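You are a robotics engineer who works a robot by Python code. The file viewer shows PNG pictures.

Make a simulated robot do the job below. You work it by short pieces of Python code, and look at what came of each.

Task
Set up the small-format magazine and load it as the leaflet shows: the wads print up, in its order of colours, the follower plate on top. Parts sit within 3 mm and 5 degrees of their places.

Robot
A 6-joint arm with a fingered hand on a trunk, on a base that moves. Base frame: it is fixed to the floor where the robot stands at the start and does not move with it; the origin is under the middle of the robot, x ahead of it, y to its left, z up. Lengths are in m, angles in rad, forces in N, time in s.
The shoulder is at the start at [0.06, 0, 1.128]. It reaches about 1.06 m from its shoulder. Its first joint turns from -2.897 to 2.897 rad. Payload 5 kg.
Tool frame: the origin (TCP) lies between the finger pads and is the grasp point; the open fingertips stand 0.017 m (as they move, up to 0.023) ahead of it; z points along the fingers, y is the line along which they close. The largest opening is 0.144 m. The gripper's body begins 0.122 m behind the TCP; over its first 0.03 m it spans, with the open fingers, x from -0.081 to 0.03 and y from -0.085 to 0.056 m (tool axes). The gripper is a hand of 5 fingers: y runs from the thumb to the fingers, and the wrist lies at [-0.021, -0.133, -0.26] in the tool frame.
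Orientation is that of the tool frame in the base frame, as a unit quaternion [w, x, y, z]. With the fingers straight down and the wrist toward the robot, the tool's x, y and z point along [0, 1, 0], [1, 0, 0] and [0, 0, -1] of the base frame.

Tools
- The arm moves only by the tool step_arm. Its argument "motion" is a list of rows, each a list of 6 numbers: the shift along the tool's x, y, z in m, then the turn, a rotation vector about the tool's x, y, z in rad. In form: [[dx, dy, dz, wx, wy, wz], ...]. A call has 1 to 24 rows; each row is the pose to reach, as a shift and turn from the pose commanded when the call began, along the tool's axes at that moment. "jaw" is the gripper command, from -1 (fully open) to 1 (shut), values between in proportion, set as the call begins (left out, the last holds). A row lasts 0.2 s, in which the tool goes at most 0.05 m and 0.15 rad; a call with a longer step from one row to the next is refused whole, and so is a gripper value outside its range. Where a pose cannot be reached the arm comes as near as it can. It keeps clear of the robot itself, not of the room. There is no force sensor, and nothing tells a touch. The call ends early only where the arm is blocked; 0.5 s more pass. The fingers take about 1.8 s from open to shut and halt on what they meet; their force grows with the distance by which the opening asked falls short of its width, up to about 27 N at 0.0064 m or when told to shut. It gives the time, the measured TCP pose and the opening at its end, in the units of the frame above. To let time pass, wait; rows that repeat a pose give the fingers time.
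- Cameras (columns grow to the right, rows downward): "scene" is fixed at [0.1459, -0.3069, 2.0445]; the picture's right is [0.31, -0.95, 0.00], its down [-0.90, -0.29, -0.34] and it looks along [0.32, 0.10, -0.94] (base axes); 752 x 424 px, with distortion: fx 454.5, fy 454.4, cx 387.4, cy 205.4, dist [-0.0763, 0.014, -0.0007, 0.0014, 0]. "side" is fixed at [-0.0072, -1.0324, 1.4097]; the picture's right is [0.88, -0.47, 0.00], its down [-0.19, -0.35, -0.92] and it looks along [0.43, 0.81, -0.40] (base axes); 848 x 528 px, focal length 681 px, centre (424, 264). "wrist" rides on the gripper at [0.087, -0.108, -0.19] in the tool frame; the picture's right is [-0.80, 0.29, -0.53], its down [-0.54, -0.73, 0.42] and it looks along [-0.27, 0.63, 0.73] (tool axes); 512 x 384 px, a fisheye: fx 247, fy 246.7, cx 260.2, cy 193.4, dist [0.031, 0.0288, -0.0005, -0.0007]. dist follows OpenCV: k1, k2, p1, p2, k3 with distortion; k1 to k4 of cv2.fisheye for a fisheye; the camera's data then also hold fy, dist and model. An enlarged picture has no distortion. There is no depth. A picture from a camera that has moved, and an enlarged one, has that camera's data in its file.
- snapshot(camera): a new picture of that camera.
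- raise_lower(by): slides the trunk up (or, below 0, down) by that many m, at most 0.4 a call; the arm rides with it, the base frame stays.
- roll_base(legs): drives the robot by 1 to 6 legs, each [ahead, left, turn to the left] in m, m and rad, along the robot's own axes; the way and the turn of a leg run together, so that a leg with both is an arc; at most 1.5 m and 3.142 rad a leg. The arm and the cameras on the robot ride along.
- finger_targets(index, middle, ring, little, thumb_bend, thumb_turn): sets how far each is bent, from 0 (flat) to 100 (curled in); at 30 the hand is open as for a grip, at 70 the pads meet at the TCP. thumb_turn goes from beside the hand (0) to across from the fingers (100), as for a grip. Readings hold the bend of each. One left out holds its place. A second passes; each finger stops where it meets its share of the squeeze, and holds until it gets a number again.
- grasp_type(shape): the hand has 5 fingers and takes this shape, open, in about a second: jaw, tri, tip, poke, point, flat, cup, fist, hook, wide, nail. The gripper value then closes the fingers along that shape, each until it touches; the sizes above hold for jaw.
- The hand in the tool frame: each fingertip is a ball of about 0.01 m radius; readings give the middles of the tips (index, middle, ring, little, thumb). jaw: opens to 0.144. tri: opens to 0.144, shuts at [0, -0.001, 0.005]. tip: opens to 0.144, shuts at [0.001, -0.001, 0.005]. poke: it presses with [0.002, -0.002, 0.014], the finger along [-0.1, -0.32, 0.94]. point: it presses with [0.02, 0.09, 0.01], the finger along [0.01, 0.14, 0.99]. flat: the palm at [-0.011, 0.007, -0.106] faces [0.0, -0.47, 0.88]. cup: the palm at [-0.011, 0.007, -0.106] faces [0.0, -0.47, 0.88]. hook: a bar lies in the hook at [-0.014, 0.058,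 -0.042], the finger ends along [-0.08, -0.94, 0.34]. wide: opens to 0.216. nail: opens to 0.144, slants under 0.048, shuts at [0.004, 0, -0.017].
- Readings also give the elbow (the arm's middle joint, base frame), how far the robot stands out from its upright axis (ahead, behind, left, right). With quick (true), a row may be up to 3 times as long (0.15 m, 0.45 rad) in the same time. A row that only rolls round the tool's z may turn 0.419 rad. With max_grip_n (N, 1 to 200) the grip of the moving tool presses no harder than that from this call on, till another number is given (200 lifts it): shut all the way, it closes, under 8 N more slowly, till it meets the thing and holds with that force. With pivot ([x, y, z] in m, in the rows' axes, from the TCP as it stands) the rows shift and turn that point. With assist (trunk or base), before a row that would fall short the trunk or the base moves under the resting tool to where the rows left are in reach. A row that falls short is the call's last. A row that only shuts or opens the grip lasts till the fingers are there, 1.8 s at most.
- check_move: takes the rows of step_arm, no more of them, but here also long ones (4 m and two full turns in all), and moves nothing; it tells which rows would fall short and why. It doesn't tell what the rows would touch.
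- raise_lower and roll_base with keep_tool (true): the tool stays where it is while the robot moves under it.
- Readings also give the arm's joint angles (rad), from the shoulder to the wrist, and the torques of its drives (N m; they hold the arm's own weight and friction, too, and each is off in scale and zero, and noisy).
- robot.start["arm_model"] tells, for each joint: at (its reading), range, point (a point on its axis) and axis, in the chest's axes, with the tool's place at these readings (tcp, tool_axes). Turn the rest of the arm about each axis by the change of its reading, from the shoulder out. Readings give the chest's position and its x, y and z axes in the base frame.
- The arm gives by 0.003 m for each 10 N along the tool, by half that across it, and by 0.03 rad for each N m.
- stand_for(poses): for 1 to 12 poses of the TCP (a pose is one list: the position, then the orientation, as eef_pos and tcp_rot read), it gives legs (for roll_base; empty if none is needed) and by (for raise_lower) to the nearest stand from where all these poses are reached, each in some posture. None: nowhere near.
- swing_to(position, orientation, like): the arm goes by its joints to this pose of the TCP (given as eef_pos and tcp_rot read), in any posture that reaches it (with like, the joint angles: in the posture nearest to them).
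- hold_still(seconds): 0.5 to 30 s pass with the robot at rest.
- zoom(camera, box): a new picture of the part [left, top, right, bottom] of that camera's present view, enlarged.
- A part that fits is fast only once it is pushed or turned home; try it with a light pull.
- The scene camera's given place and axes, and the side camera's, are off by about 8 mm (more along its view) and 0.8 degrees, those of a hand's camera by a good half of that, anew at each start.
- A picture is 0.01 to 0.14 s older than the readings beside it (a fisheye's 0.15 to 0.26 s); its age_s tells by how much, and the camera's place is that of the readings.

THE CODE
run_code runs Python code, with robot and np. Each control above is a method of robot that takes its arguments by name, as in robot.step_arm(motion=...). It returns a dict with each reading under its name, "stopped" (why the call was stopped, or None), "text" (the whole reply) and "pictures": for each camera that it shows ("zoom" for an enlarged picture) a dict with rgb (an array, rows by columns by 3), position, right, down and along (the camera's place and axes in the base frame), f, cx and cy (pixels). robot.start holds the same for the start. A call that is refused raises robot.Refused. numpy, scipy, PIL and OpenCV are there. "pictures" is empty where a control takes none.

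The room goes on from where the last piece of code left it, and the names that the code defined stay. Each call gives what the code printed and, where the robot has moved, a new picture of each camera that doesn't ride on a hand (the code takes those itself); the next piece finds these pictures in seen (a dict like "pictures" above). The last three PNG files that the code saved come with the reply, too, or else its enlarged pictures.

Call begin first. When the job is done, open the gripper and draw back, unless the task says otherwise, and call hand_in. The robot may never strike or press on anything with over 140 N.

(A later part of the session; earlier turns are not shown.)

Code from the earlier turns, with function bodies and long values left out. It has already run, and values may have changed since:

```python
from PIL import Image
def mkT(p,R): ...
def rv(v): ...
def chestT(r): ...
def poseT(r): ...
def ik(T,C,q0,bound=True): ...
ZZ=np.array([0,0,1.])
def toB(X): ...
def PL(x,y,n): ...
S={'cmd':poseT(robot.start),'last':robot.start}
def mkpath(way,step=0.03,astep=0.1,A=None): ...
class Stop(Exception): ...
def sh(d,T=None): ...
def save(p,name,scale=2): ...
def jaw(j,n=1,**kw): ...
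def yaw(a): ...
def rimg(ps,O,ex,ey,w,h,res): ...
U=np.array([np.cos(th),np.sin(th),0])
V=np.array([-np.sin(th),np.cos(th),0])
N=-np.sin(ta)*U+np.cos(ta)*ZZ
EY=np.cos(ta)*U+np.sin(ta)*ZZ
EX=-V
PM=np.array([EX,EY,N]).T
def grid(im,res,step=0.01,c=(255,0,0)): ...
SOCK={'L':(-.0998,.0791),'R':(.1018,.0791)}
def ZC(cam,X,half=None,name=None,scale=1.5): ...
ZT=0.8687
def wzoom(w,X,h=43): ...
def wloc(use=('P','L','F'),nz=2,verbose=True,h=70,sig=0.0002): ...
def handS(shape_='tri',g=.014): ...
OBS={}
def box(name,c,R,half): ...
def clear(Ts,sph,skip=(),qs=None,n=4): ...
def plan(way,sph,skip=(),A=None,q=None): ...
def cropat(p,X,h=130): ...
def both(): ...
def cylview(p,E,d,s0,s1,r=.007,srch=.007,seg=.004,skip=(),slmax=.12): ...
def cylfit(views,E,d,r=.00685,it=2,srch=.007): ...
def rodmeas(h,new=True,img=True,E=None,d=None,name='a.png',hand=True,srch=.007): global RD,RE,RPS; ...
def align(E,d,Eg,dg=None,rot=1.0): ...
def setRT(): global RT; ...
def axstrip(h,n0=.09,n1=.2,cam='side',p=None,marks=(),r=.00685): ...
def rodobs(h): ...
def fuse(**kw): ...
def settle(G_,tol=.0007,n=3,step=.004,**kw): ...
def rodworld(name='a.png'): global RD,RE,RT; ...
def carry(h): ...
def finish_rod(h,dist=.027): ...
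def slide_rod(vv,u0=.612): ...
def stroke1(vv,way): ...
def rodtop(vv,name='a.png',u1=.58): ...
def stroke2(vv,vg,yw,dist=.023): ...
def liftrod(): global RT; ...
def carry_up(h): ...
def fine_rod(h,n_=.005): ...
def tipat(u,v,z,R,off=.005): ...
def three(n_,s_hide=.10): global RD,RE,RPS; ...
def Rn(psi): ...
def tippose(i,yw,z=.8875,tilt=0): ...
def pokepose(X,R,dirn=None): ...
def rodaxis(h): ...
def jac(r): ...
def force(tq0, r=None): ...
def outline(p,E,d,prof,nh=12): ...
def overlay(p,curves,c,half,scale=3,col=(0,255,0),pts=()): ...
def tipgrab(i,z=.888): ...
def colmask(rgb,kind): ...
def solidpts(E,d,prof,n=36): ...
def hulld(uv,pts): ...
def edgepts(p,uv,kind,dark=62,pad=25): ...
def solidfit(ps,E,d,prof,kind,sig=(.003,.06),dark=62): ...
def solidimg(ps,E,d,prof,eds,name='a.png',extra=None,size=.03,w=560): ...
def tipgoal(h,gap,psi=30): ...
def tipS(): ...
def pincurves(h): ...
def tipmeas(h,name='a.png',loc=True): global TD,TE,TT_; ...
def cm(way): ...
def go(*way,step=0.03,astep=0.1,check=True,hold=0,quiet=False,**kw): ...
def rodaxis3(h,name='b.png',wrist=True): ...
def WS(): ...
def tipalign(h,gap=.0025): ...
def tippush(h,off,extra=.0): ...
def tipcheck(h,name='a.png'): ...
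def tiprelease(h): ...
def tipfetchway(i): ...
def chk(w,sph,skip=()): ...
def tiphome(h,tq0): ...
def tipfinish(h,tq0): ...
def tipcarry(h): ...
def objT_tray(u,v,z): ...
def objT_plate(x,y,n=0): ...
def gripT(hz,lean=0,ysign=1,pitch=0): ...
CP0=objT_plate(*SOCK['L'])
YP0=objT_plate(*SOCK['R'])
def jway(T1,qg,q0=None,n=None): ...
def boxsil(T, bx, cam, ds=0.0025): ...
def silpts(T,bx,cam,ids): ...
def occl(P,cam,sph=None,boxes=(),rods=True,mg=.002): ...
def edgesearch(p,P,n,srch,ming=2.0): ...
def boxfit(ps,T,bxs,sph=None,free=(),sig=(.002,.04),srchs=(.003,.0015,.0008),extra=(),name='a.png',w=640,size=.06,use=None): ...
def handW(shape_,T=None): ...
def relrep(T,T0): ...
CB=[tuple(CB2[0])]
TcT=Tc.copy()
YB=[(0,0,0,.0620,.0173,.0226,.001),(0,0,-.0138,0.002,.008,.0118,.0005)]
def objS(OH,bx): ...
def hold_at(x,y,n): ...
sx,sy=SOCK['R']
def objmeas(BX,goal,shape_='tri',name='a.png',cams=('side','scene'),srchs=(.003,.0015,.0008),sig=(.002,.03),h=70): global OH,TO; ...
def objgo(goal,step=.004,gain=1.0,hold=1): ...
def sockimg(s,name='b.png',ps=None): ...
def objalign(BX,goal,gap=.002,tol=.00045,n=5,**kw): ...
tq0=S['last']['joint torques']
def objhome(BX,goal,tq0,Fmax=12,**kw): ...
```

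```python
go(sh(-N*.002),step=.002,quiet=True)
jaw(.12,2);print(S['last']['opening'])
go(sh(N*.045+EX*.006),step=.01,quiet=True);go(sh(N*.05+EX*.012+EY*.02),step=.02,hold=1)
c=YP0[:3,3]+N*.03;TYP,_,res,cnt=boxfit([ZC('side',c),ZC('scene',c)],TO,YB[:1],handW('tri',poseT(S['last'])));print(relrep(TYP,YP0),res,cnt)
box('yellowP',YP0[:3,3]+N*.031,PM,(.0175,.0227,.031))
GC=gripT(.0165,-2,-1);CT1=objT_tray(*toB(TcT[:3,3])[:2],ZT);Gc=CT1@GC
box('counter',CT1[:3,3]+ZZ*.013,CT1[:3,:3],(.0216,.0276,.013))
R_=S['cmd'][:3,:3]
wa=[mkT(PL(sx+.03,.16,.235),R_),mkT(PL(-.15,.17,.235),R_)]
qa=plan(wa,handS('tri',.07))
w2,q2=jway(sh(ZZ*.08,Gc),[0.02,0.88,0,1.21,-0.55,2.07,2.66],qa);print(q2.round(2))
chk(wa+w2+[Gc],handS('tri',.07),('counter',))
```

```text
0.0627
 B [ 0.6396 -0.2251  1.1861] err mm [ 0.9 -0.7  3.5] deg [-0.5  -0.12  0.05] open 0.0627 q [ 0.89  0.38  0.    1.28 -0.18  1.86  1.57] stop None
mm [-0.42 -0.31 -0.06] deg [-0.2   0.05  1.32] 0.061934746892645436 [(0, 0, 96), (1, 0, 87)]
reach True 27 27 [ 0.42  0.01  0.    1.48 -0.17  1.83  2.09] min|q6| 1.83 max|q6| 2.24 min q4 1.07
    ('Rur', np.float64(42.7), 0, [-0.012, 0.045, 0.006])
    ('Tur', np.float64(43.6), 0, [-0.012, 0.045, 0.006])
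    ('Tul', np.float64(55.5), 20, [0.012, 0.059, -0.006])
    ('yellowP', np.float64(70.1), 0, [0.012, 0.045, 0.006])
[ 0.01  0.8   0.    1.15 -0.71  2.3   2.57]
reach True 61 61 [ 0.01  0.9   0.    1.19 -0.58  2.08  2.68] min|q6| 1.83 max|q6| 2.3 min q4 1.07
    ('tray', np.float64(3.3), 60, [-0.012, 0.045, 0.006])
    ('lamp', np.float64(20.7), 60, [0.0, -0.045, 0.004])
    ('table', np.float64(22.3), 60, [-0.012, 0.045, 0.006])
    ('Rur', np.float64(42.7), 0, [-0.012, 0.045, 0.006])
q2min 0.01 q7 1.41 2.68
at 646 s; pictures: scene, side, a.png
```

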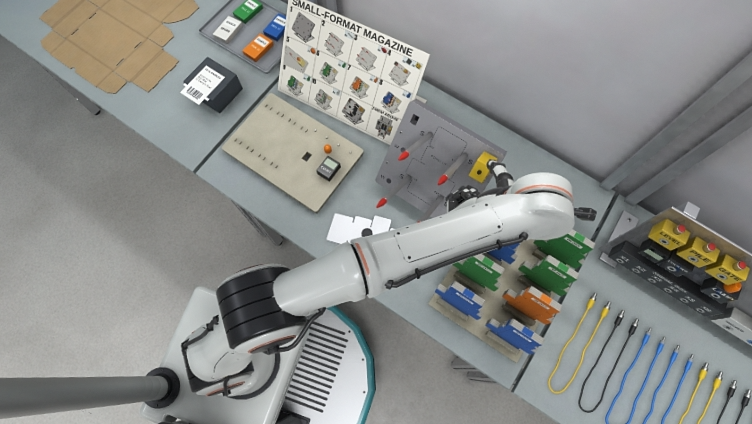

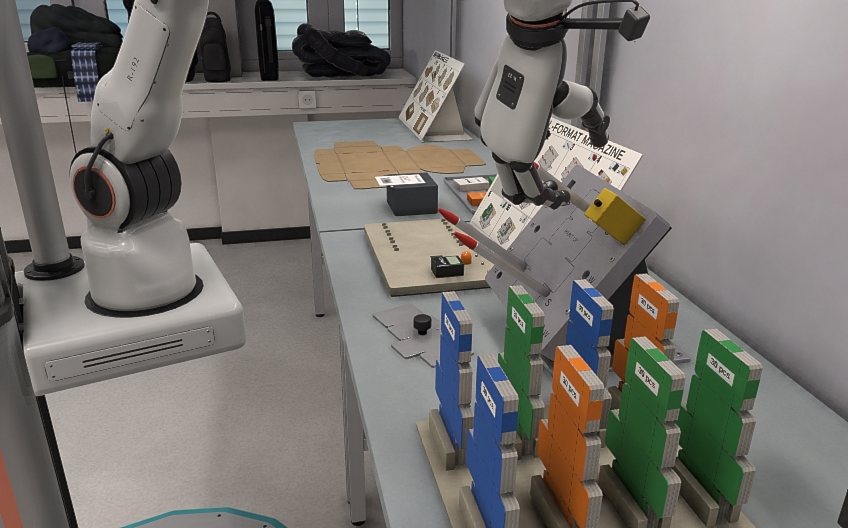

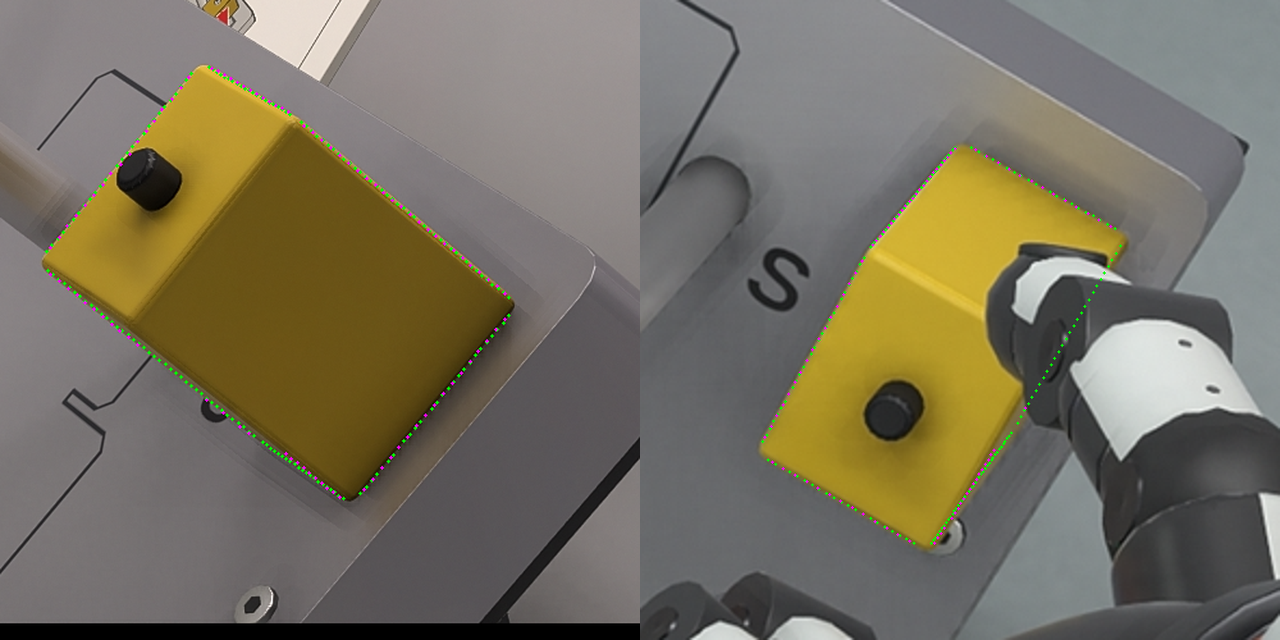

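```python
go(*wa,step=.035,quiet=True,jaw=.03)
go(*w2,step=.04,astep=.14,quiet=True)
go(sh(ZZ*.035,Gc),step=.015,hold=1)
T=fuse();c=CT1[:3,3]+ZZ*.013
Tc,_,res,cnt=boxfit([wzoom(S['w'],c,60),ZC('side',c)],TcT,CB,handW('tri'));print(relrep(Tc,CT1),res,cnt,S['last']['opening'])
```

```text
B [0.5816 0.1634 0.9275] err mm [ 1.1 -1.2  2.3] deg [-0.5  -0.25  0.31] open 0.068 q [ 0.    0.85  0.    1.17 -0.64  2.18  2.64] stop None
wloc n=11 res=0.15 true B [0.5822 0.1635 0.9272] true-cmd mm [ 1.7 -1.1  2. ] deg [-0.51 -0.38  0.41]
mm [-0.03 -0.04  0.23] deg [-0.01 -0.16  0.83] 0.03932710520518399 [(0, 0, 74), (1, 0, 90)] 0.068
at 654 s; pictures: scene, side, a.png
```

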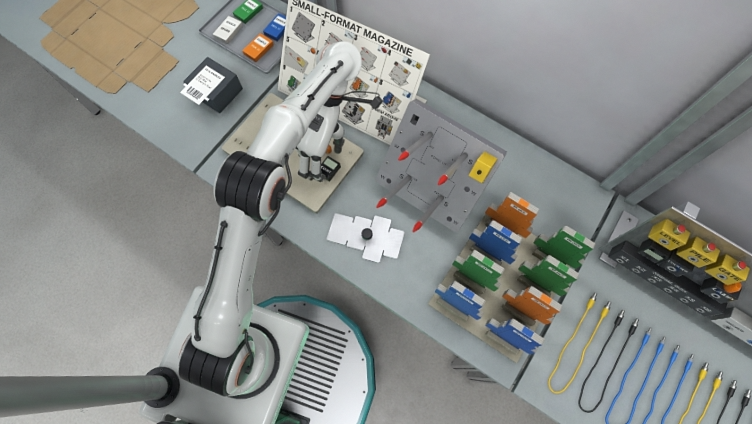

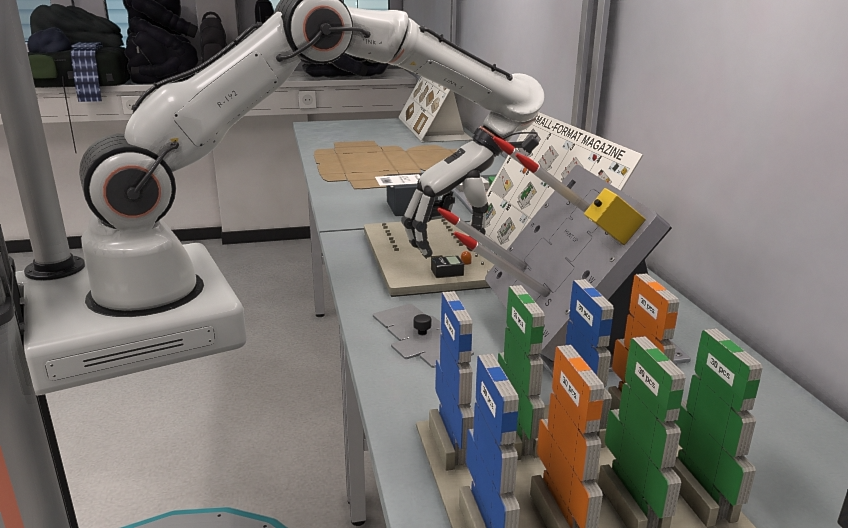

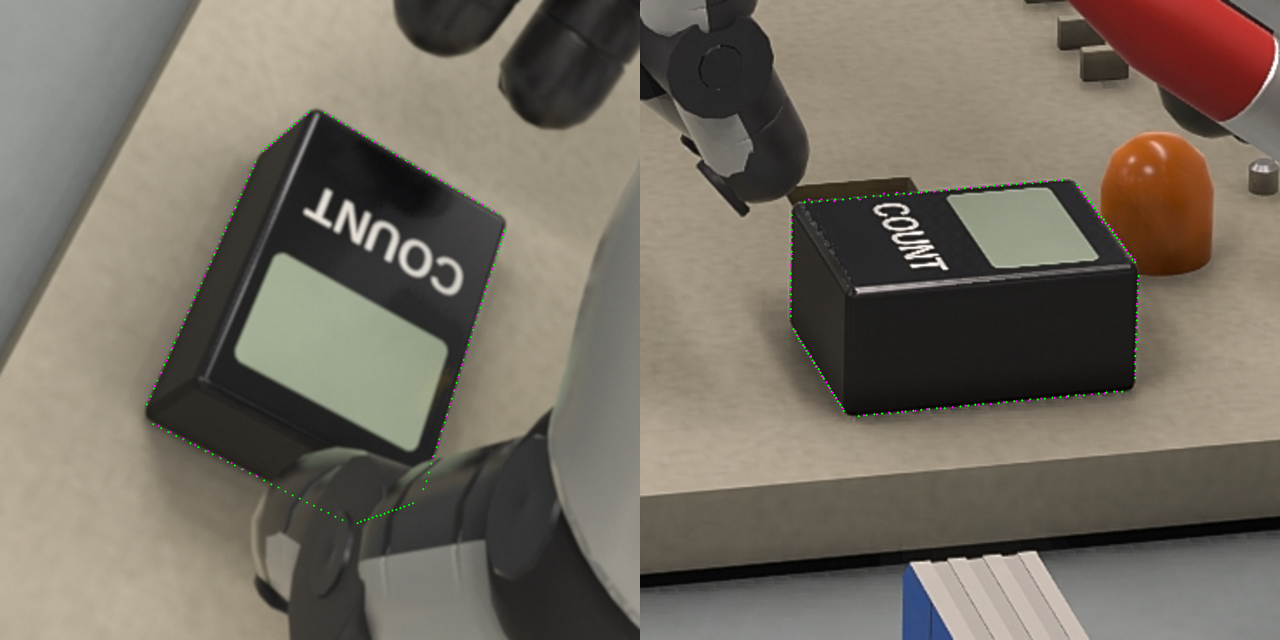

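```python
Gc=mkT(CT1[:3,3],yaw(.8)@CT1[:3,:3])@gripT(.016,-2,-1)
go(sh(ZZ*.008,Gc),step=.008,hold=1,quiet=True);fuse()
go(Gc,step=.003,hold=1,quiet=True);fuse()
r=jaw(1,2,max_grip_n=12);print(r['opening'],r['fingertips']);tq0=r['joint torques']
T=wloc();OH=np.linalg.inv(T)@Tc
p1=ZC('side',c)
for k in range(2):
    go(sh(ZZ*.008),step=.002,hold=1,quiet=True);F=toB(force(tq0));print(F.round(1),S['last']['opening'])
    if abs(F[2])>12: raise Stop('force')
go(sh(ZZ*.02),step=.004,hold=1,quiet=True)
T=wloc();Tc=T@OH;c=Tc[:3,3]+ZZ*.01
CB=[(0,0,0,.0255,.0216,.0276,.001),(0,0,-.0138,0.002,.008,.0118,.0005)]
Tc2,CB2,res,cnt=boxfit([wzoom(S['w'],c,65),ZC('side',c)],Tc,CB,handW('tri'),free=[(1,1),(1,2),(1,5)],srchs=(.003,.002,.0008),w=900);print(relrep(Tc2,Tc),np.round(CB2,4),res,cnt)
save(p1,'b.png',1)
```

```text
wloc n=10 res=0.12 true B [0.5803 0.1658 0.8977] true-cmd mm [-0.2  1.2  0. ] deg [-0.13  0.03 -0.38]
wloc n=11 res=0.14 true B [0.5803 0.1645 0.8895] true-cmd mm [-0.3 -0.1 -0.2] deg [0.26 0.32 0.09]
0.0517 [[0.0119, 0.0347, 0.0048], [-0.0117, 0.0355, 0.0051], [-0.0355, -0.0092, -0.0884], [-0.0516, -0.0107, -0.0971], [-0.0005, -0.0374, 0.004]]
wloc n=11 res=0.13 true B [0.5801 0.1646 0.8893] true-cmd mm [-0.2  0.3 -0.1] deg [0.01 0.   0.  ]
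[ 1.6  0.5 -0.9] 0.0516
[ 0.4  1.8 -1.2] 0.0517
wloc n=11 res=0.11 true B [0.5799 0.1647 0.9258] true-cmd mm [-0.4  0.4  0.4] deg [ 0.01 -0.1   0.02]
mm [ 5.3  -0.87 10.48] deg [ 0.08 -1.34  0.14] [[ 0.      0.      0.      0.0255  0.0216  0.0276  0.001 ]
 [ 0.      0.     -0.022   0.002   0.008   0.0118  0.0005]] 0.055050128986999985 [(0, 0, 39), (1, 0, 5), (1, 1, 9)]
at 664 s; pictures: scene, side, a.png, b.png
```

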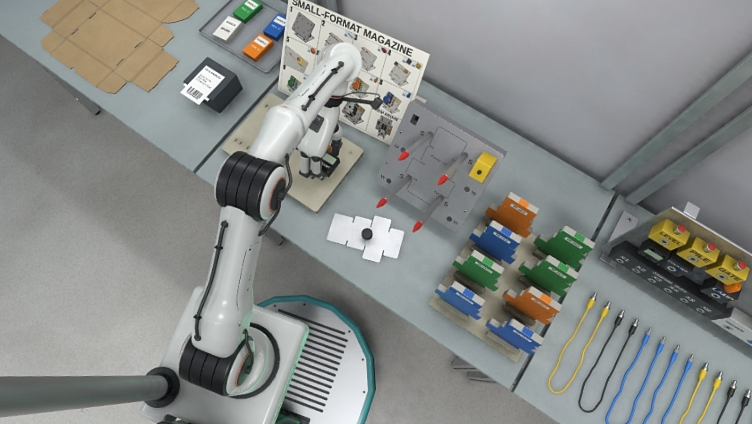

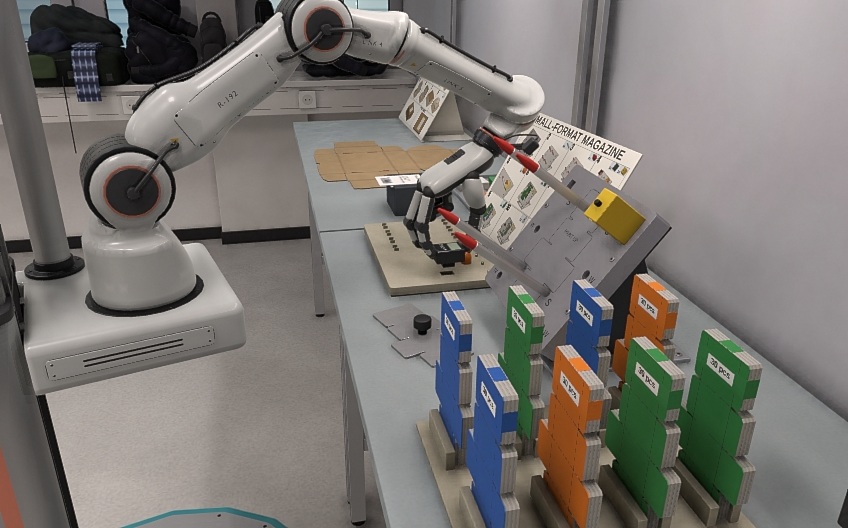

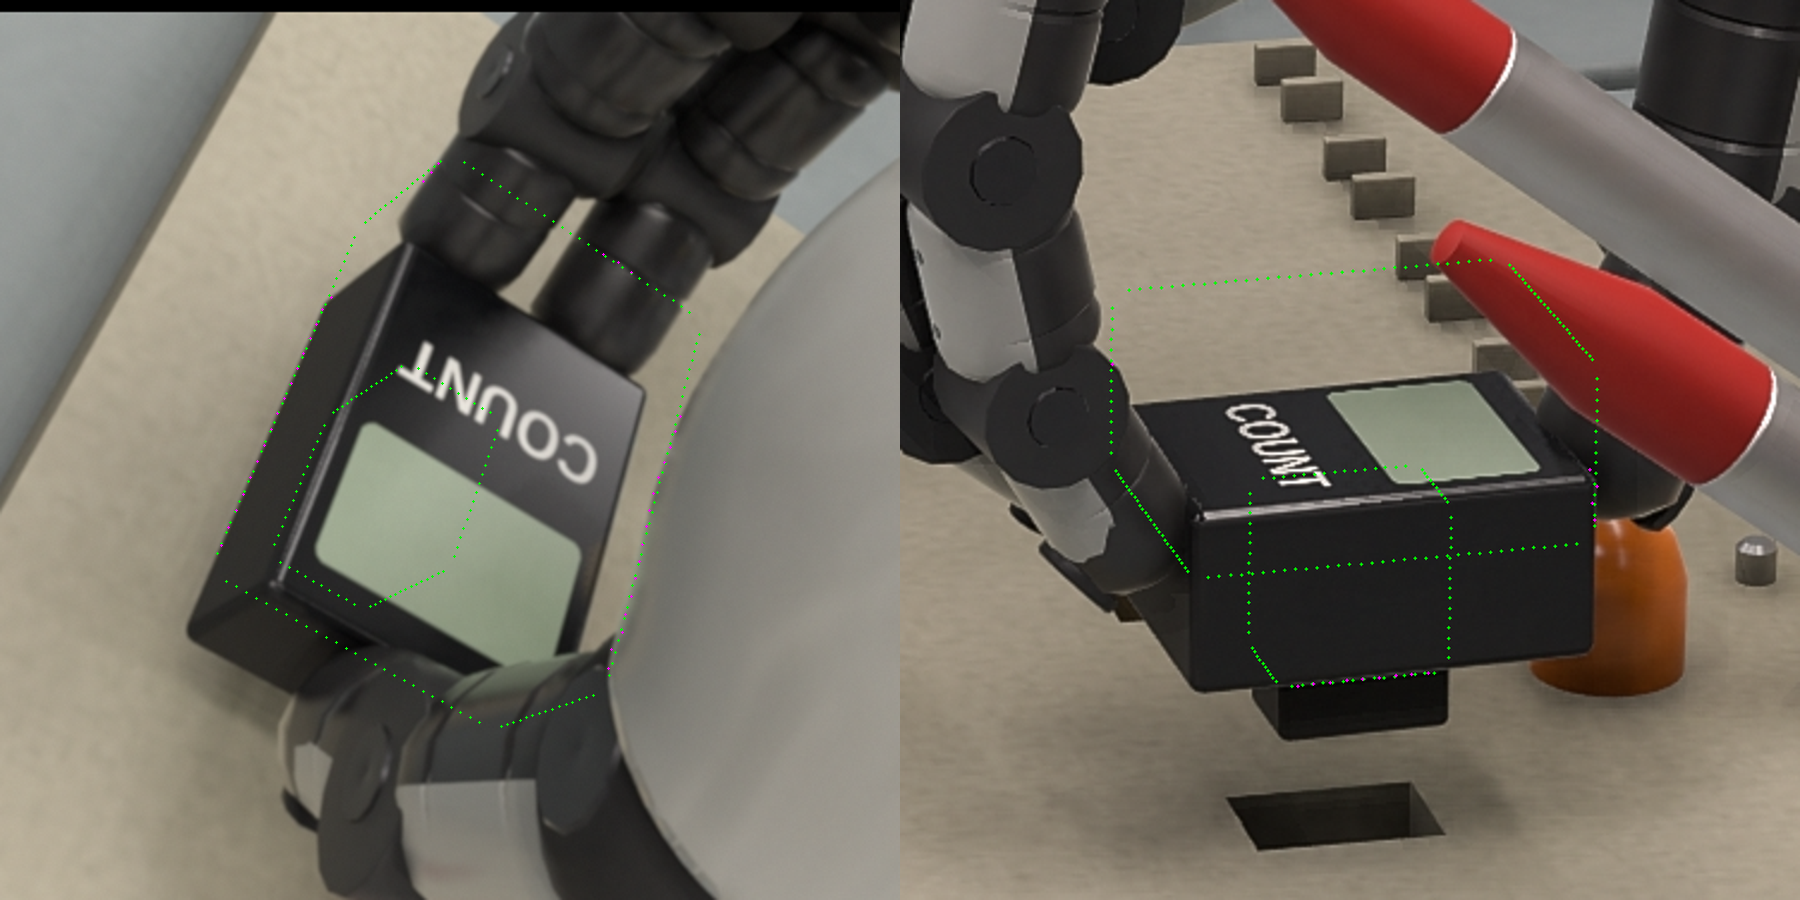

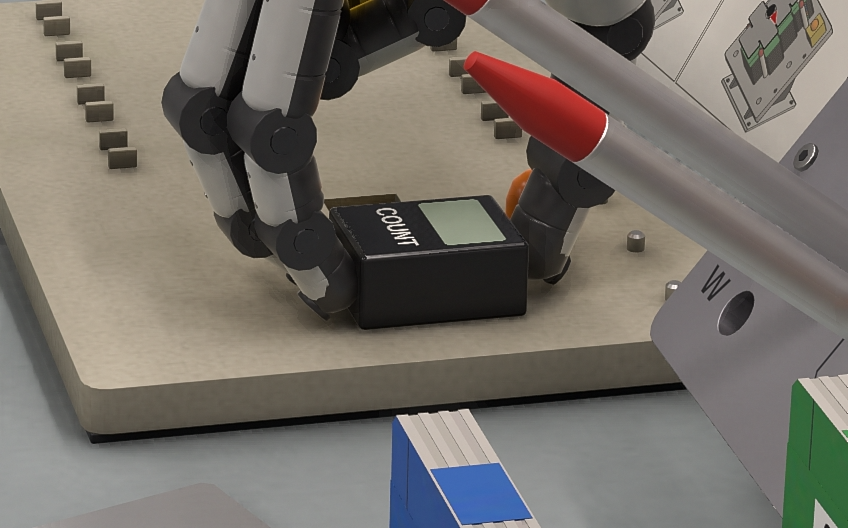

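```python
r=S['last'];print(r['opening'],r['fingertips'])
best=None
pw=wzoom(S['w'],c,65);pz=ZC('side',c)
for dz in (0,-.002,-.004,-.006,-.008):
    T2,CB2,res,cnt=boxfit([pw,pz],sh(ZZ*dz,Tc),CB,handW('tri'),srchs=(.002,.0012,.0008),name=None);print(dz,relrep(T2,Tc),round(res,3),cnt)
    sc=sum(k[2] for k in cnt)
    if best is None or sc>best[0]: best=(sc,T2)
T2,CB2,res,cnt=boxfit([pw,pz],best[1],CB,handW('tri'),srchs=(.0012,.0008),w=900);print(relrep(T2,Tc),round(res,3),cnt)
```

```text
0.0517 [[0.0121, 0.0334, 0.0047], [-0.0117, 0.0355, 0.0051], [-0.0356, -0.0064, -0.0931], [-0.0533, -0.0083, -0.0997], [0.0002, -0.0384, 0.0037]]
0 mm [ 1.13  0.84 -0.15] deg [  0.15 -10.32   0.28] 0.07 [(0, 0, 21), (1, 0, 5), (1, 1, 9)]
-0.002 mm [2.27 1.27 0.59] deg [-0.36 -7.86 -3.54] 0.109 [(0, 0, 19), (1, 0, 6), (1, 1, 9)]
-0.004 mm [ 0.48  0.96 -7.86] deg [ 0.58 -1.31  0.33] 0.051 [(0, 0, 51), (1, 0, 53), (1, 1, 17)]
-0.006 mm [ 0.48  0.95 -7.86] deg [ 0.58 -1.31  0.33] 0.052 [(0, 0, 51), (1, 0, 53), (1, 1, 17)]
-0.008 mm [ 0.48  0.95 -7.86] deg [ 0.58 -1.3   0.34] 0.046 [(0, 0, 51), (1, 0, 53), (1, 1, 17)]
mm [ 0.48  0.96 -7.86] deg [ 0.59 -1.31  0.34] 0.046 [(0, 0, 51), (1, 0, 53), (1, 1, 17)]
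at 664 s; pictures: a.png
```

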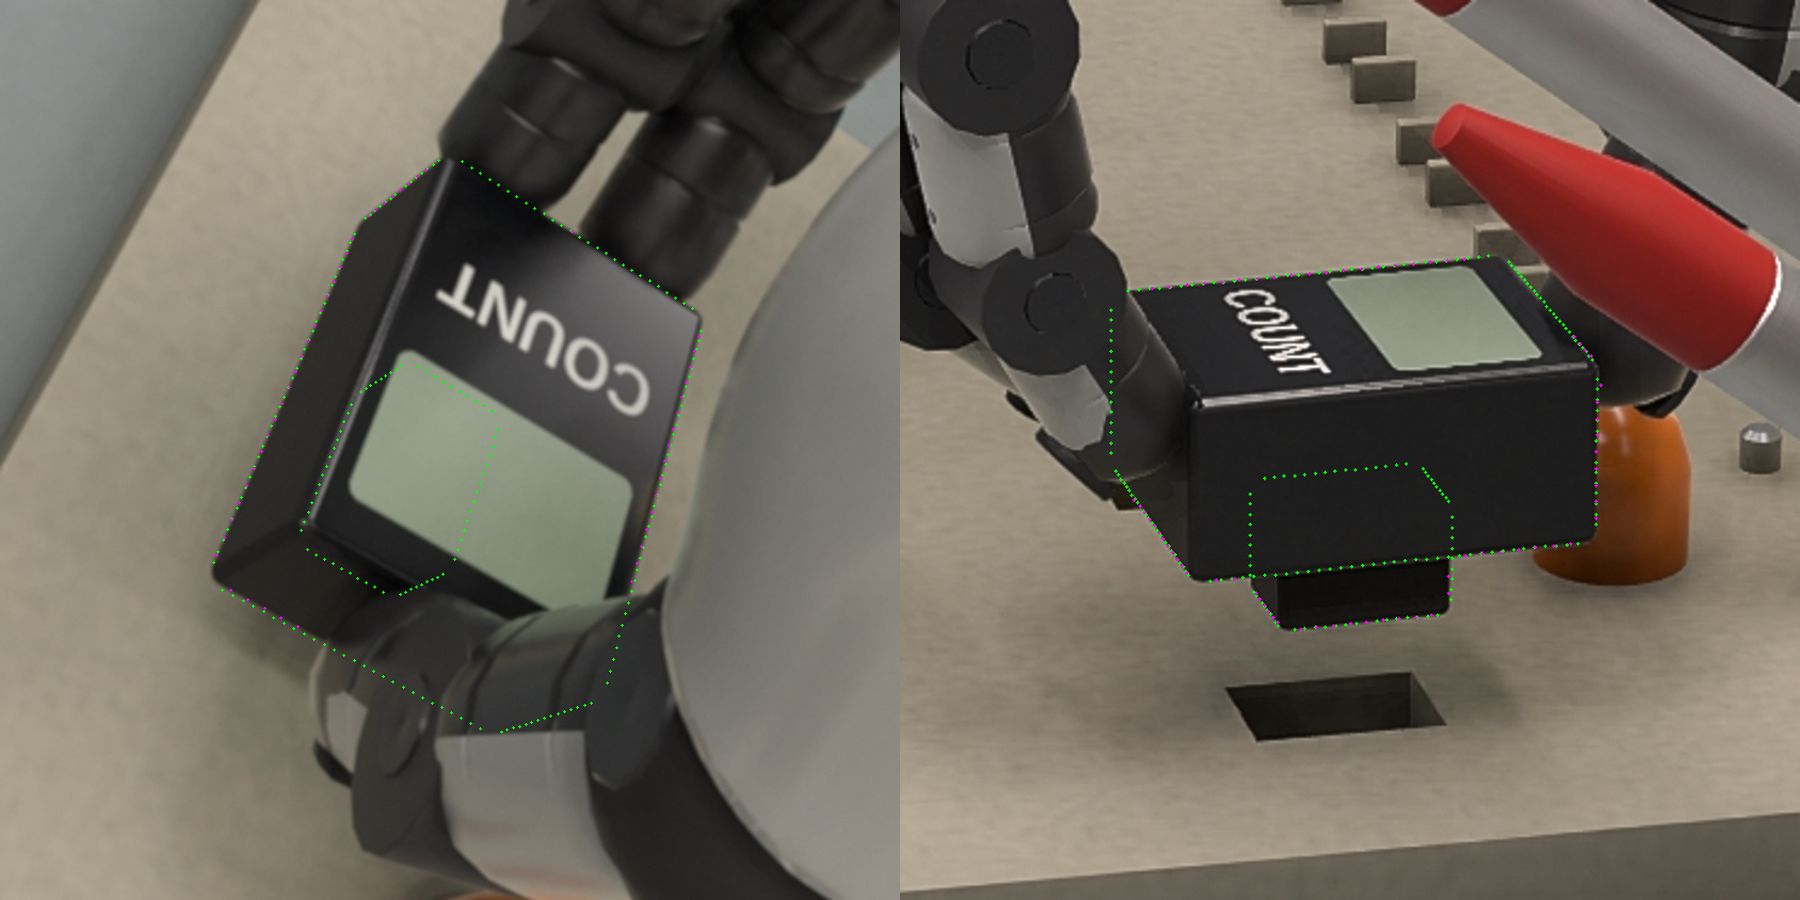

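```python
TO=T2;OH=np.linalg.inv(S['T'])@TO
def objmeas(BX,goal,shape_='tri',name='a.png',cams=('side','scene'),srchs=(.003,.0015,.0008),sig=(.002,.03),h=70,use=('P','L','F')):
    global OH,TO
    T=wloc(use=use,verbose=False);To=T@OH;c=To[:3,3]+To[:3,2]*.01
    ps=[wzoom(S['w'],c,h)]+[ZC(k,c) for k in cams];hw=handW(shape_)
    best=None
    for dz in (0,-.003,.003):
        T2,_,res,cnt=boxfit(ps,sh(To[:3,2]*dz,To),BX,hw,name=None,srchs=(.002,.0012,.0008),sig=sig);sc=sum(k[2] for k in cnt)/(1+res*3)
        if best is None or sc>best[0]*1.05: best=(sc,T2)
    TO,_,res,cnt=boxfit(ps,best[1],BX,hw,name=name,srchs=(.0012,.0008),sig=sig,size=.055)
    print('in hand change',relrep(TO,To),'res %.2f'%res,cnt);OH=np.linalg.inv(T)@TO
    D=np.linalg.inv(goal)@TO;pe=D[:3,3]+D[:3,2]*BX[1][2]
    print('  to goal',relrep(TO,goal),'peg end',(pe*1000).round(2));S['ops']=ps;return pe
CT2=mkT(CT1[:3,3],yaw(.8)@CT1[:3,:3])
print(relrep(TO,CT2))
objgo(sh(ZZ*.016,CT2),step=.004);pe=objmeas(CB,CT2,cams=('side',),h=65)
```

```text
mm [ 0.34  0.84 28.86] deg [ 0.68 -1.48  0.39]
in hand change mm [-0.09 -0.44 -0.24] deg [-0.11 -0.12 -0.04] res 0.05 [(0, 0, 47), (1, 0, 51), (1, 1, 14)]
  to goal mm [ 0.32  0.18 16.08] deg [-0.09 -0.27  0.33] peg end [0.39 0.16 2.28]
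at 665 s; pictures: scene, side, a.png
```

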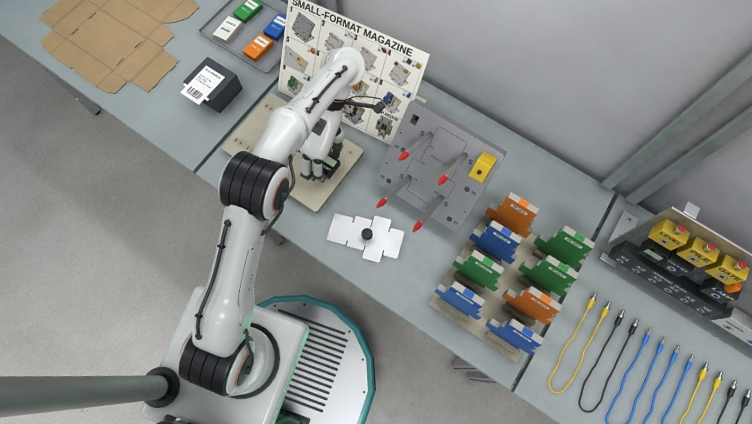

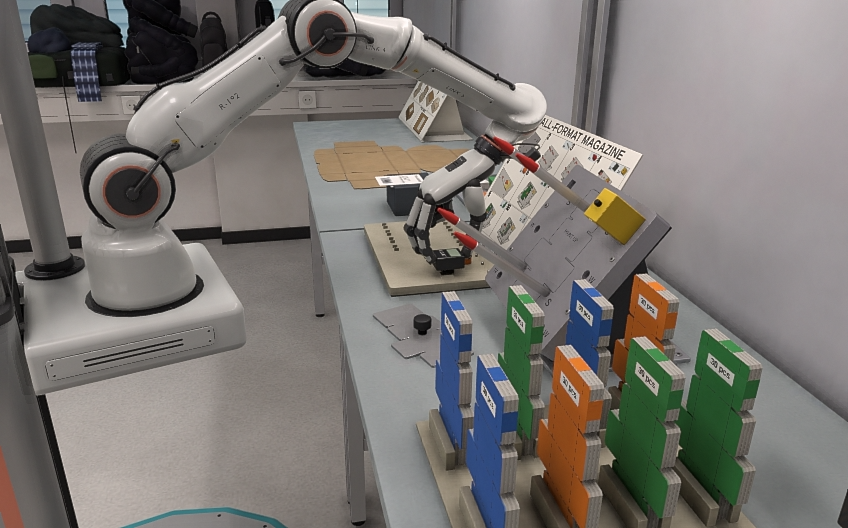

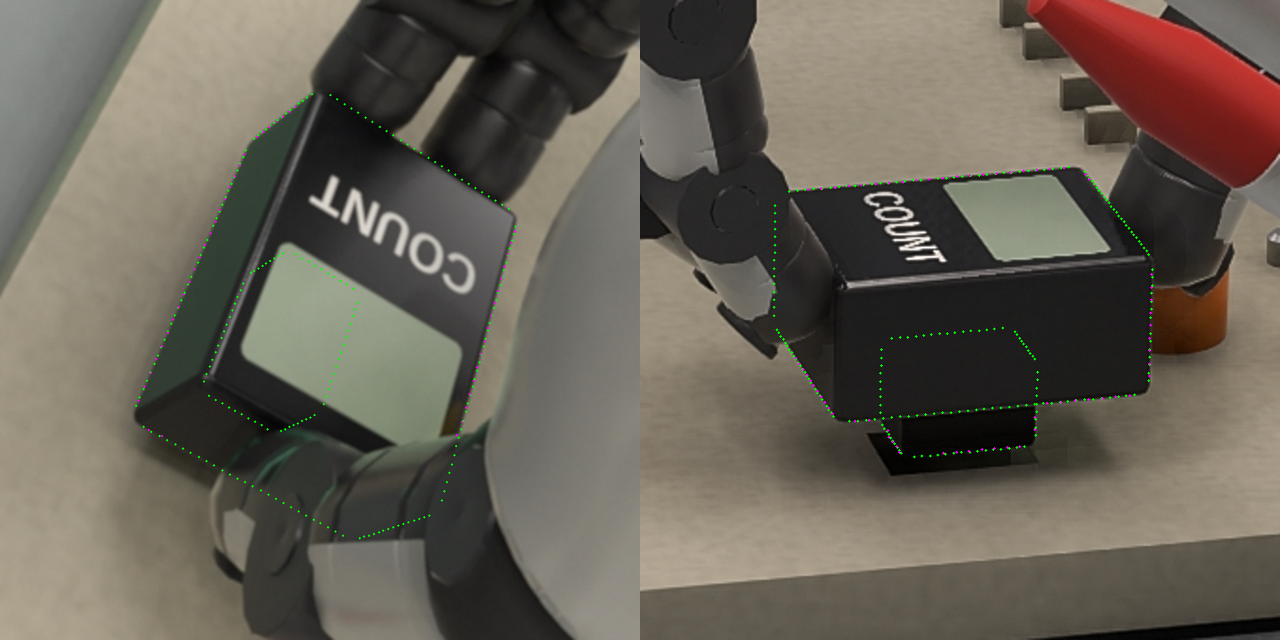

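```python
im=rimg([pz],CT2[:3,3],-V,-U,.05,.05,.0001)
Image.fromarray(grid(im,.0001,.005)).resize((1000,1000)).save('a.png')
```

```text
at 665 s; pictures: a.png
```

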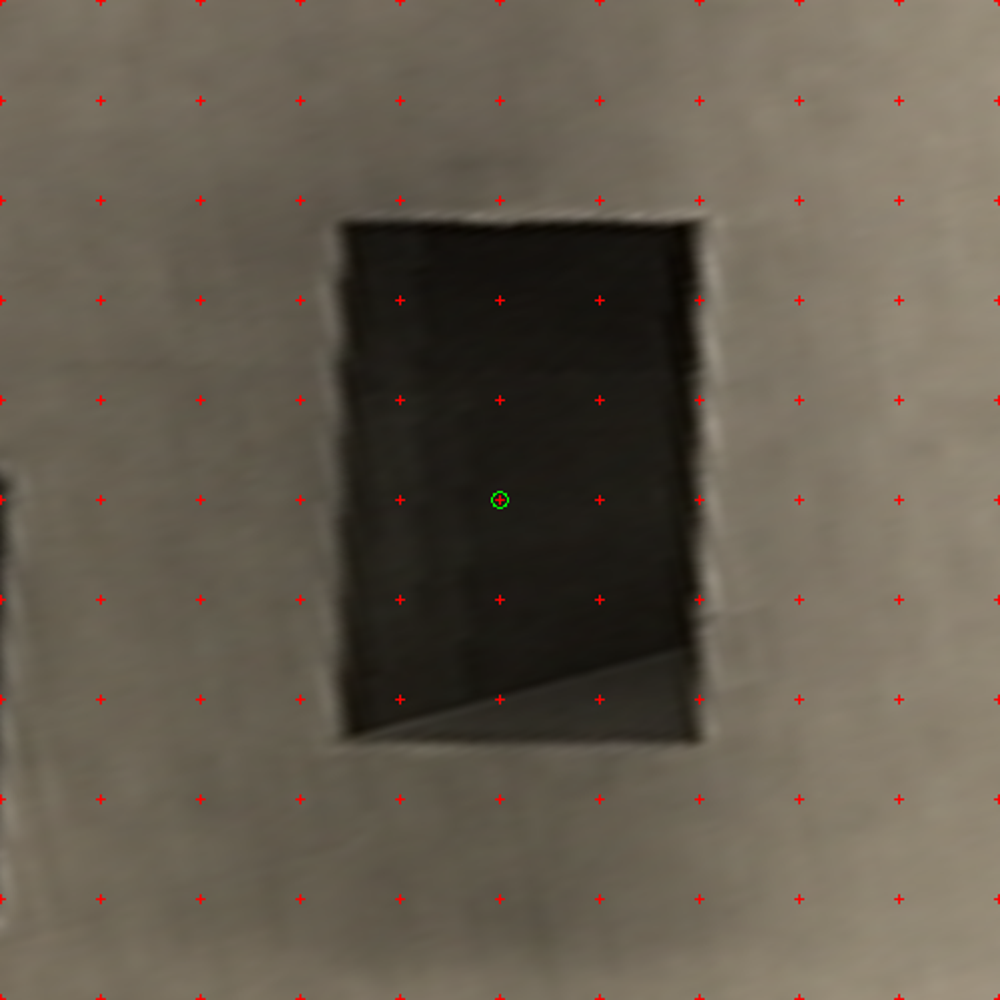

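```python
CT3=mkT(CT2[:3,3]-U*.0009-V*.0009,CT1[:3,:3])
objgo(sh(ZZ*.0158,CT3),step=.002);pe=objmeas(CB,CT3,cams=('side',),h=65)
tq0=S['last']['joint torques']
objgo(sh(ZZ*.010,CT3),step=.0015);print(toB(force(tq0)).round(1));pe=objmeas(CB,CT3,cams=('side',),h=65)
if pe[2]>-.002: raise Stop('not in')
objgo(sh(ZZ*.0003,CT3),step=.002);print(toB(force(tq0)).round(1));pe=objmeas(CB,CT3,cams=('side',),h=65)
jaw(.05,2)
T=wloc();c=CT3[:3,3]+ZZ*.013
Tc,_,res,cnt=boxfit([wzoom(S['w'],c,60),ZC('side',c)],TO,CB[:1],handW('tri'));print(relrep(Tc,CT3),res,cnt,S['last']['opening'])
```

```text
in hand change mm [-0.05 -0.01 -0.09] deg [-0.04  0.01  0.06] res 0.05 [(0, 0, 46), (1, 0, 51), (1, 1, 14)]
  to goal mm [-0.22  0.36 15.65] deg [-0.    0.12 -0.16] peg end [-0.24  0.36  1.85]
[-1.3 -0.1  0. ]
in hand change mm [-0.07  0.14 -0.01] deg [-0.03  0.44 -0.15] res 0.07 [(0, 0, 48), (1, 0, 49), (1, 1, 11)]
  to goal mm [ 0.4  -0.67  9.69] deg [-0.04  0.53 -0.3 ] peg end [ 0.27 -0.68 -4.11]
[-0.3  0.2 -0.4]
in hand change mm [ 0.06  0.01 -0.08] deg [ 0.15 -0.25 -0.09] res 0.06 [(0, 0, 50), (1, 0, 50)]
  to goal mm [0.05 0.73 0.14] deg [ 0.27 -0.2   0.13] peg end [  0.09   0.79 -13.66]
wloc n=10 res=0.13 true B [0.5794 0.1635 0.8966] true-cmd mm [ 0.5 -0.2 -0.6] deg [ 0.1  -0.24  0.25]
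mm [0.16 0.77 0.17] deg [ 0.29 -0.39  0.14] 0.077743532959396 [(0, 0, 74), (1, 0, 82)] 0.0675
at 672 s; pictures: scene, side, a.png
```

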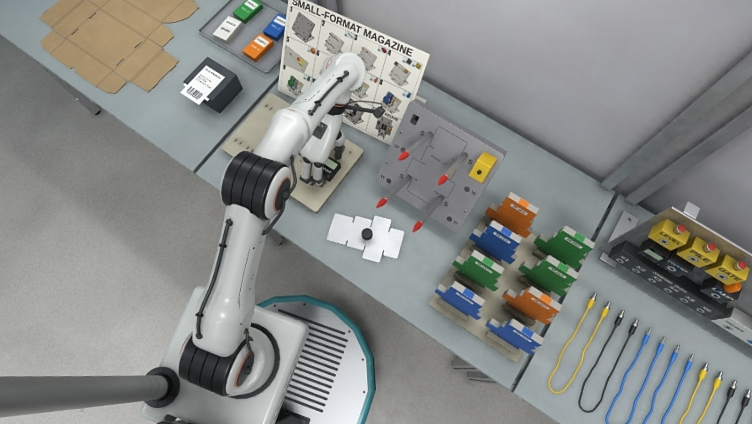

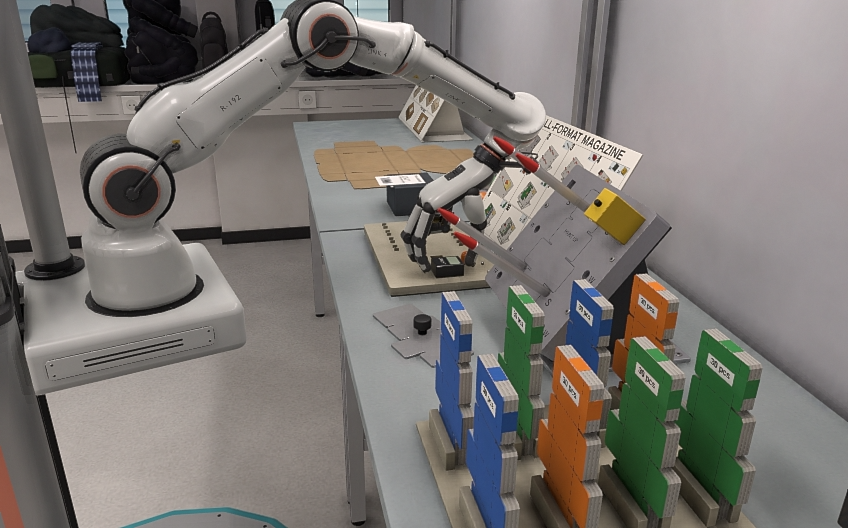

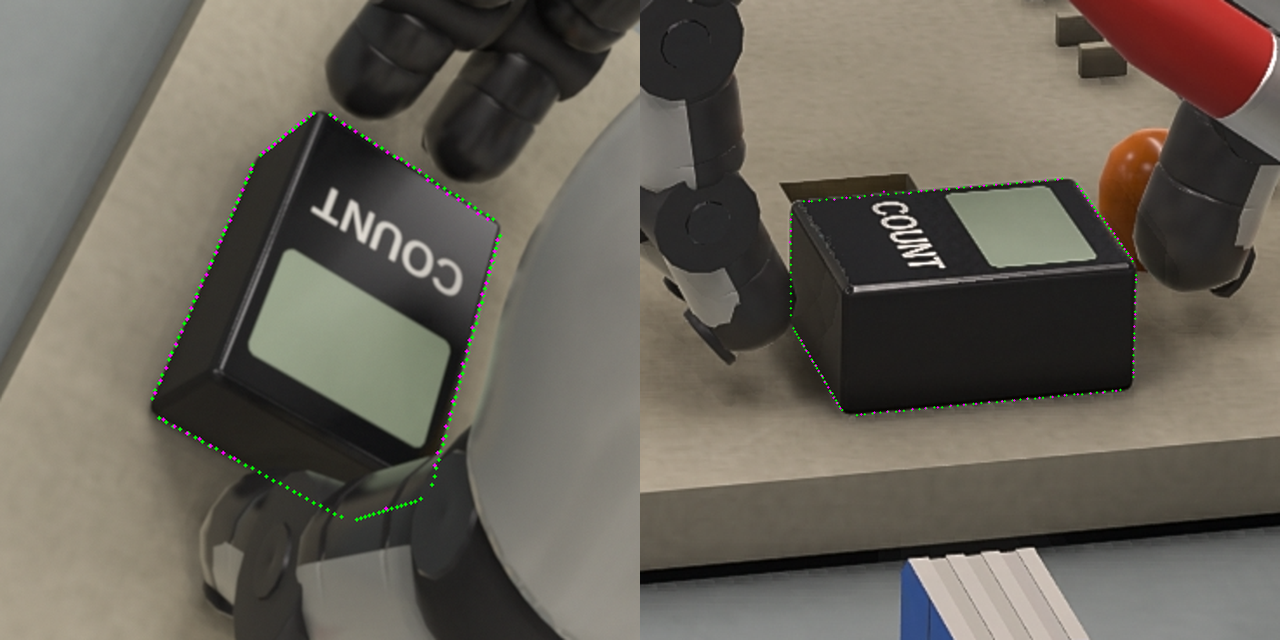

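```python
Gc=sh(-U*.0017,CT3@gripT(.0152,-2,-1))
fuse(verbose=False);go(Gc,step=.002,hold=1,quiet=True);fuse()
r=jaw(1,2,max_grip_n=15);print(r['opening'],r['fingertips']);tq0=r['joint torques']
T=wloc();OH=np.linalg.inv(T)@Tc;pe=objmeas(CB,CT3,cams=('side',),h=65)
for k in range(4):
    z0=OH[2,3]
    go(sh(ZZ*.004-CT3[:3,:3]@np.r_[pe[:2]*.6,0]),step=.0015,hold=1,quiet=True);F=toB(force(tq0));print('F',F.round(1),S['last']['opening'])
    pe=objmeas(CB,CT3,cams=('side',),h=65);print('   OH',OH[:3,3].round(4))
    if abs(OH[2,3]-z0)>.002: raise Stop('slip')
```

```text
wloc n=10 res=0.14 true B [0.5783 0.1648 0.8902] true-cmd mm [0.4 1.1 1.3] deg [-0.09 -0.15  0.03]
0.05 [[0.0116, 0.0346, 0.006], [-0.0122, 0.0337, 0.0045], [-0.0356, -0.0087, -0.0895], [-0.0517, -0.0089, -0.0967], [0.0005, -0.0379, 0.0041]]
wloc n=10 res=0.16 true B [0.5782 0.1648 0.89  ] true-cmd mm [-0.  -0.1 -0.3] deg [0.02 0.03 0.01]
in hand change mm [-0.36 -0.74  0.14] deg [0.1  0.58 0.45] res 0.07 [(0, 0, 56), (1, 0, 50)]
  to goal mm [-0.2   0.03  0.3 ] deg [0.38 0.18 0.59] peg end [ -0.24   0.12 -13.5 ]
F [-0.4  0.2 -0.6] 0.05
in hand change mm [0.05 0.28 0.1 ] deg [ 0.01 -0.06  0.08] res 0.09 [(0, 0, 57), (1, 0, 50), (1, 1, 2)]
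  to goal mm [ 0.61 -0.42  3.01] deg [0.43 0.1  0.68] peg end [  0.58  -0.32 -10.79]
   OH [ 0.0004 -0.0017  0.0209]
F [-0.1 -0.1 -1.6] 0.0499
in hand change mm [ 0.07 -0.27 -0.28] deg [-0.33 -0.54 -0.05] res 0.07 [(0, 0, 56), (1, 0, 51), (1, 1, 11)]
  to goal mm [-0.2   0.23  7.11] deg [ 0.05 -0.42  0.62] peg end [-0.1   0.24 -6.69]
   OH [ 0.0004 -0.0014  0.0212]
F [-0.2 -1.5 -1.3] 0.0493
in hand change mm [0.32 0.04 0.22] deg [ 0.3   0.45 -0.34] res 0.10 [(0, 0, 56), (1, 0, 51), (1, 1, 16)]
  to goal mm [ 0.72  0.28 11.63] deg [0.35 0.02 0.28] peg end [ 0.71  0.36 -2.17]
   OH [ 0.0008 -0.0014  0.021 ]
F [ 0.1 -0.3 -0.8] 0.0493
in hand change mm [ 0.21 -0.11  0.35] deg [-0.01 -0.44  0.06] res 0.08 [(0, 0, 54), (1, 0, 54), (1, 1, 16)]
  to goal mm [ 1.42 -0.76 15.01] deg [ 0.32 -0.46  0.34] peg end [ 1.53 -0.69  1.21]
   OH [ 0.001  -0.0013  0.0207]
at 682 s; pictures: scene, side, a.png
```

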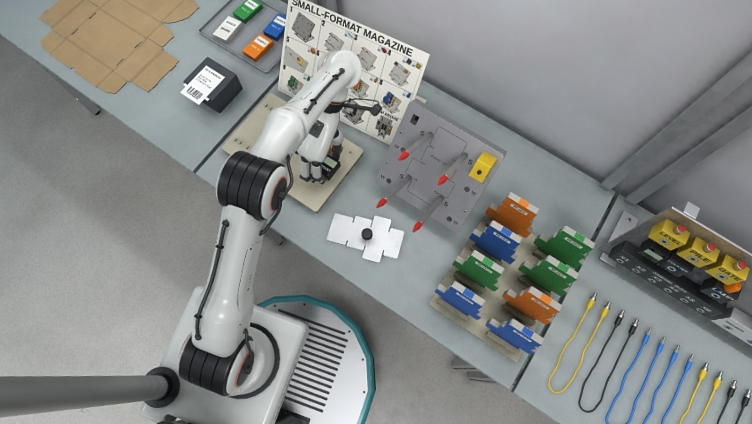

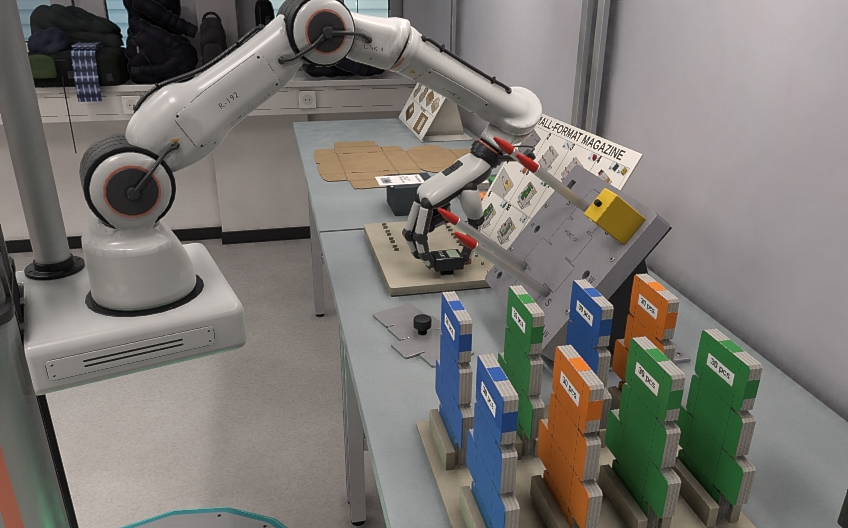

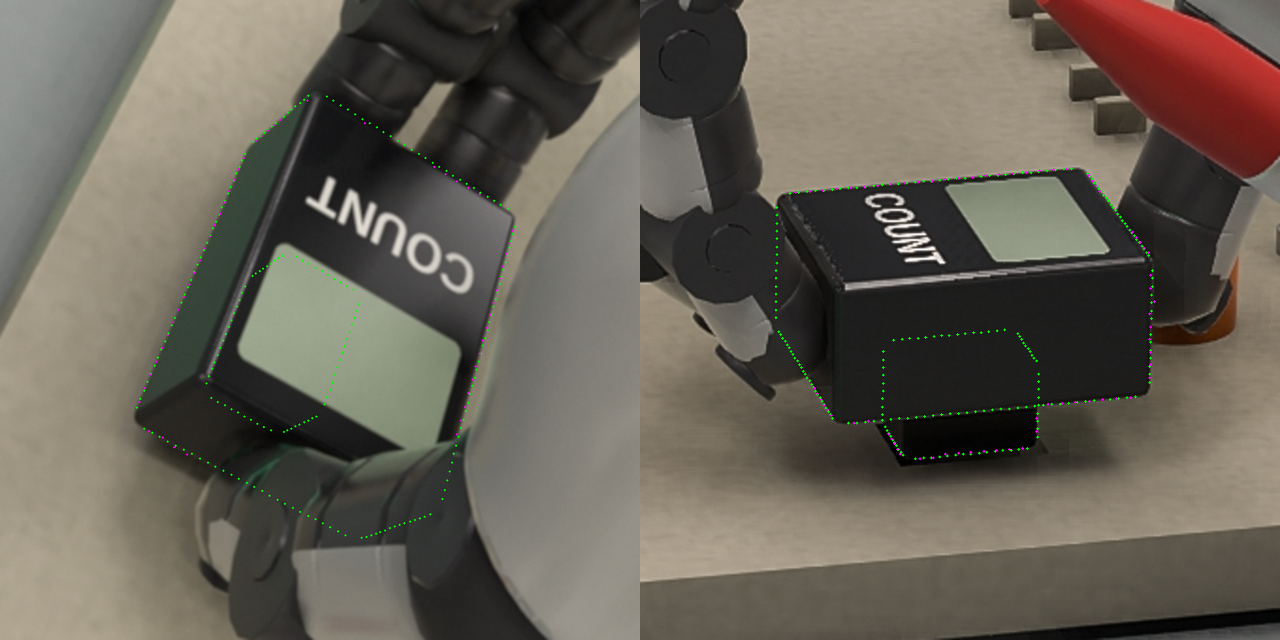

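```python
OBS.pop('counter',None);sx,sy=SOCK['L']
spc=np.r_[handS('tri',.052),objS(OH,CB[0]),objS(OH,CB[1])]
A=sh(ZZ*.07);qA,_=ik(A,chestT(S['last']),S['last']['joint angles'])
Tm=hold_at(-.19,.13,.08)
w2,q2=jway(Tm,[0.2,0.2,0,1.6,-0.35,1.2,2.8],qA);print(q2.round(2))
wc=[A]+w2+[hold_at(sx-.02,sy+.01,.06),hold_at(sx,sy,.03)]
chk(wc+[hold_at(sx,sy,0.0)],spc,('plate','tray','lamp'))
print(clear(mkpath(wc,.015,.06),spc,('R','T','tray','table','lamp','counter')))
```

```text
[ 0.08  0.2   0.    1.51 -0.47  1.4   2.98]
reach True 37 37 [ 0.25  0.3   0.    1.6  -0.34  1.15  2.88] min|q6| 1.15 max|q6| 2.3 min q4 1.16
    ('Rul', np.float64(18.0), 35, [0.011, 0.023, -0.115])
    ('Tul', np.float64(18.9), 34, [0.011, 0.023, -0.115])
    ('table', np.float64(34.8), 0, [-0.003, 0.006, 0.03])
    ('Rll', np.float64(71.9), 36, [0.014, 0.064, -0.046])
q2min 0.16 q7 2.57 2.98
[('plate', np.float64(15.2), 34, [-0.003, -0.004, 0.03]), ('stand', np.float64(114.5), 34, [0.012, 0.057, -0.012]), ('leaflet', np.float64(125.7), 0, [-0.021, -0.133, -0.26]), ('yellowP', np.float64(161.5), 34, [0.019, 0.006, 0.017])]
at 682 s; pictures: none, as the robot has not moved
```

```python
T_=objT_plate(-.18,.125,.08);T_[:3,:3]=rv(N*np.radians(10))@T_[:3,:3];Tm=T_@np.linalg.inv(OH)
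w2,q2=jway(Tm,[0.2,0.2,0,1.6,-0.35,1.2,2.8],qA);print(q2.round(2))
assert q2[6]<2.9
wc=[A]+w2+[hold_at(sx-.015,sy+.01,.06),hold_at(sx-.002,sy,.032)]
chk(wc,spc,('tray','lamp'))
go(A,step=.012,quiet=True);go(*wc[1:-1],step=.03,astep=.1,hold=1)
pe=objmeas(CB,CP0,h=70,use=('P','L'))
p1=ZC('scene',PL(-.07,.07,.12),half=90);save(p1,'b.png',1.5)
```

```text
[ 0.05  0.19  0.    1.55 -0.59  1.39  2.92]
Traceback (most recent call last):
  File "code143", line 3, in <module>
    assert q2[6]<2.9
           ^^^^^^^^^
AssertionError
at 682 s; pictures: none, as the robot has not moved
```

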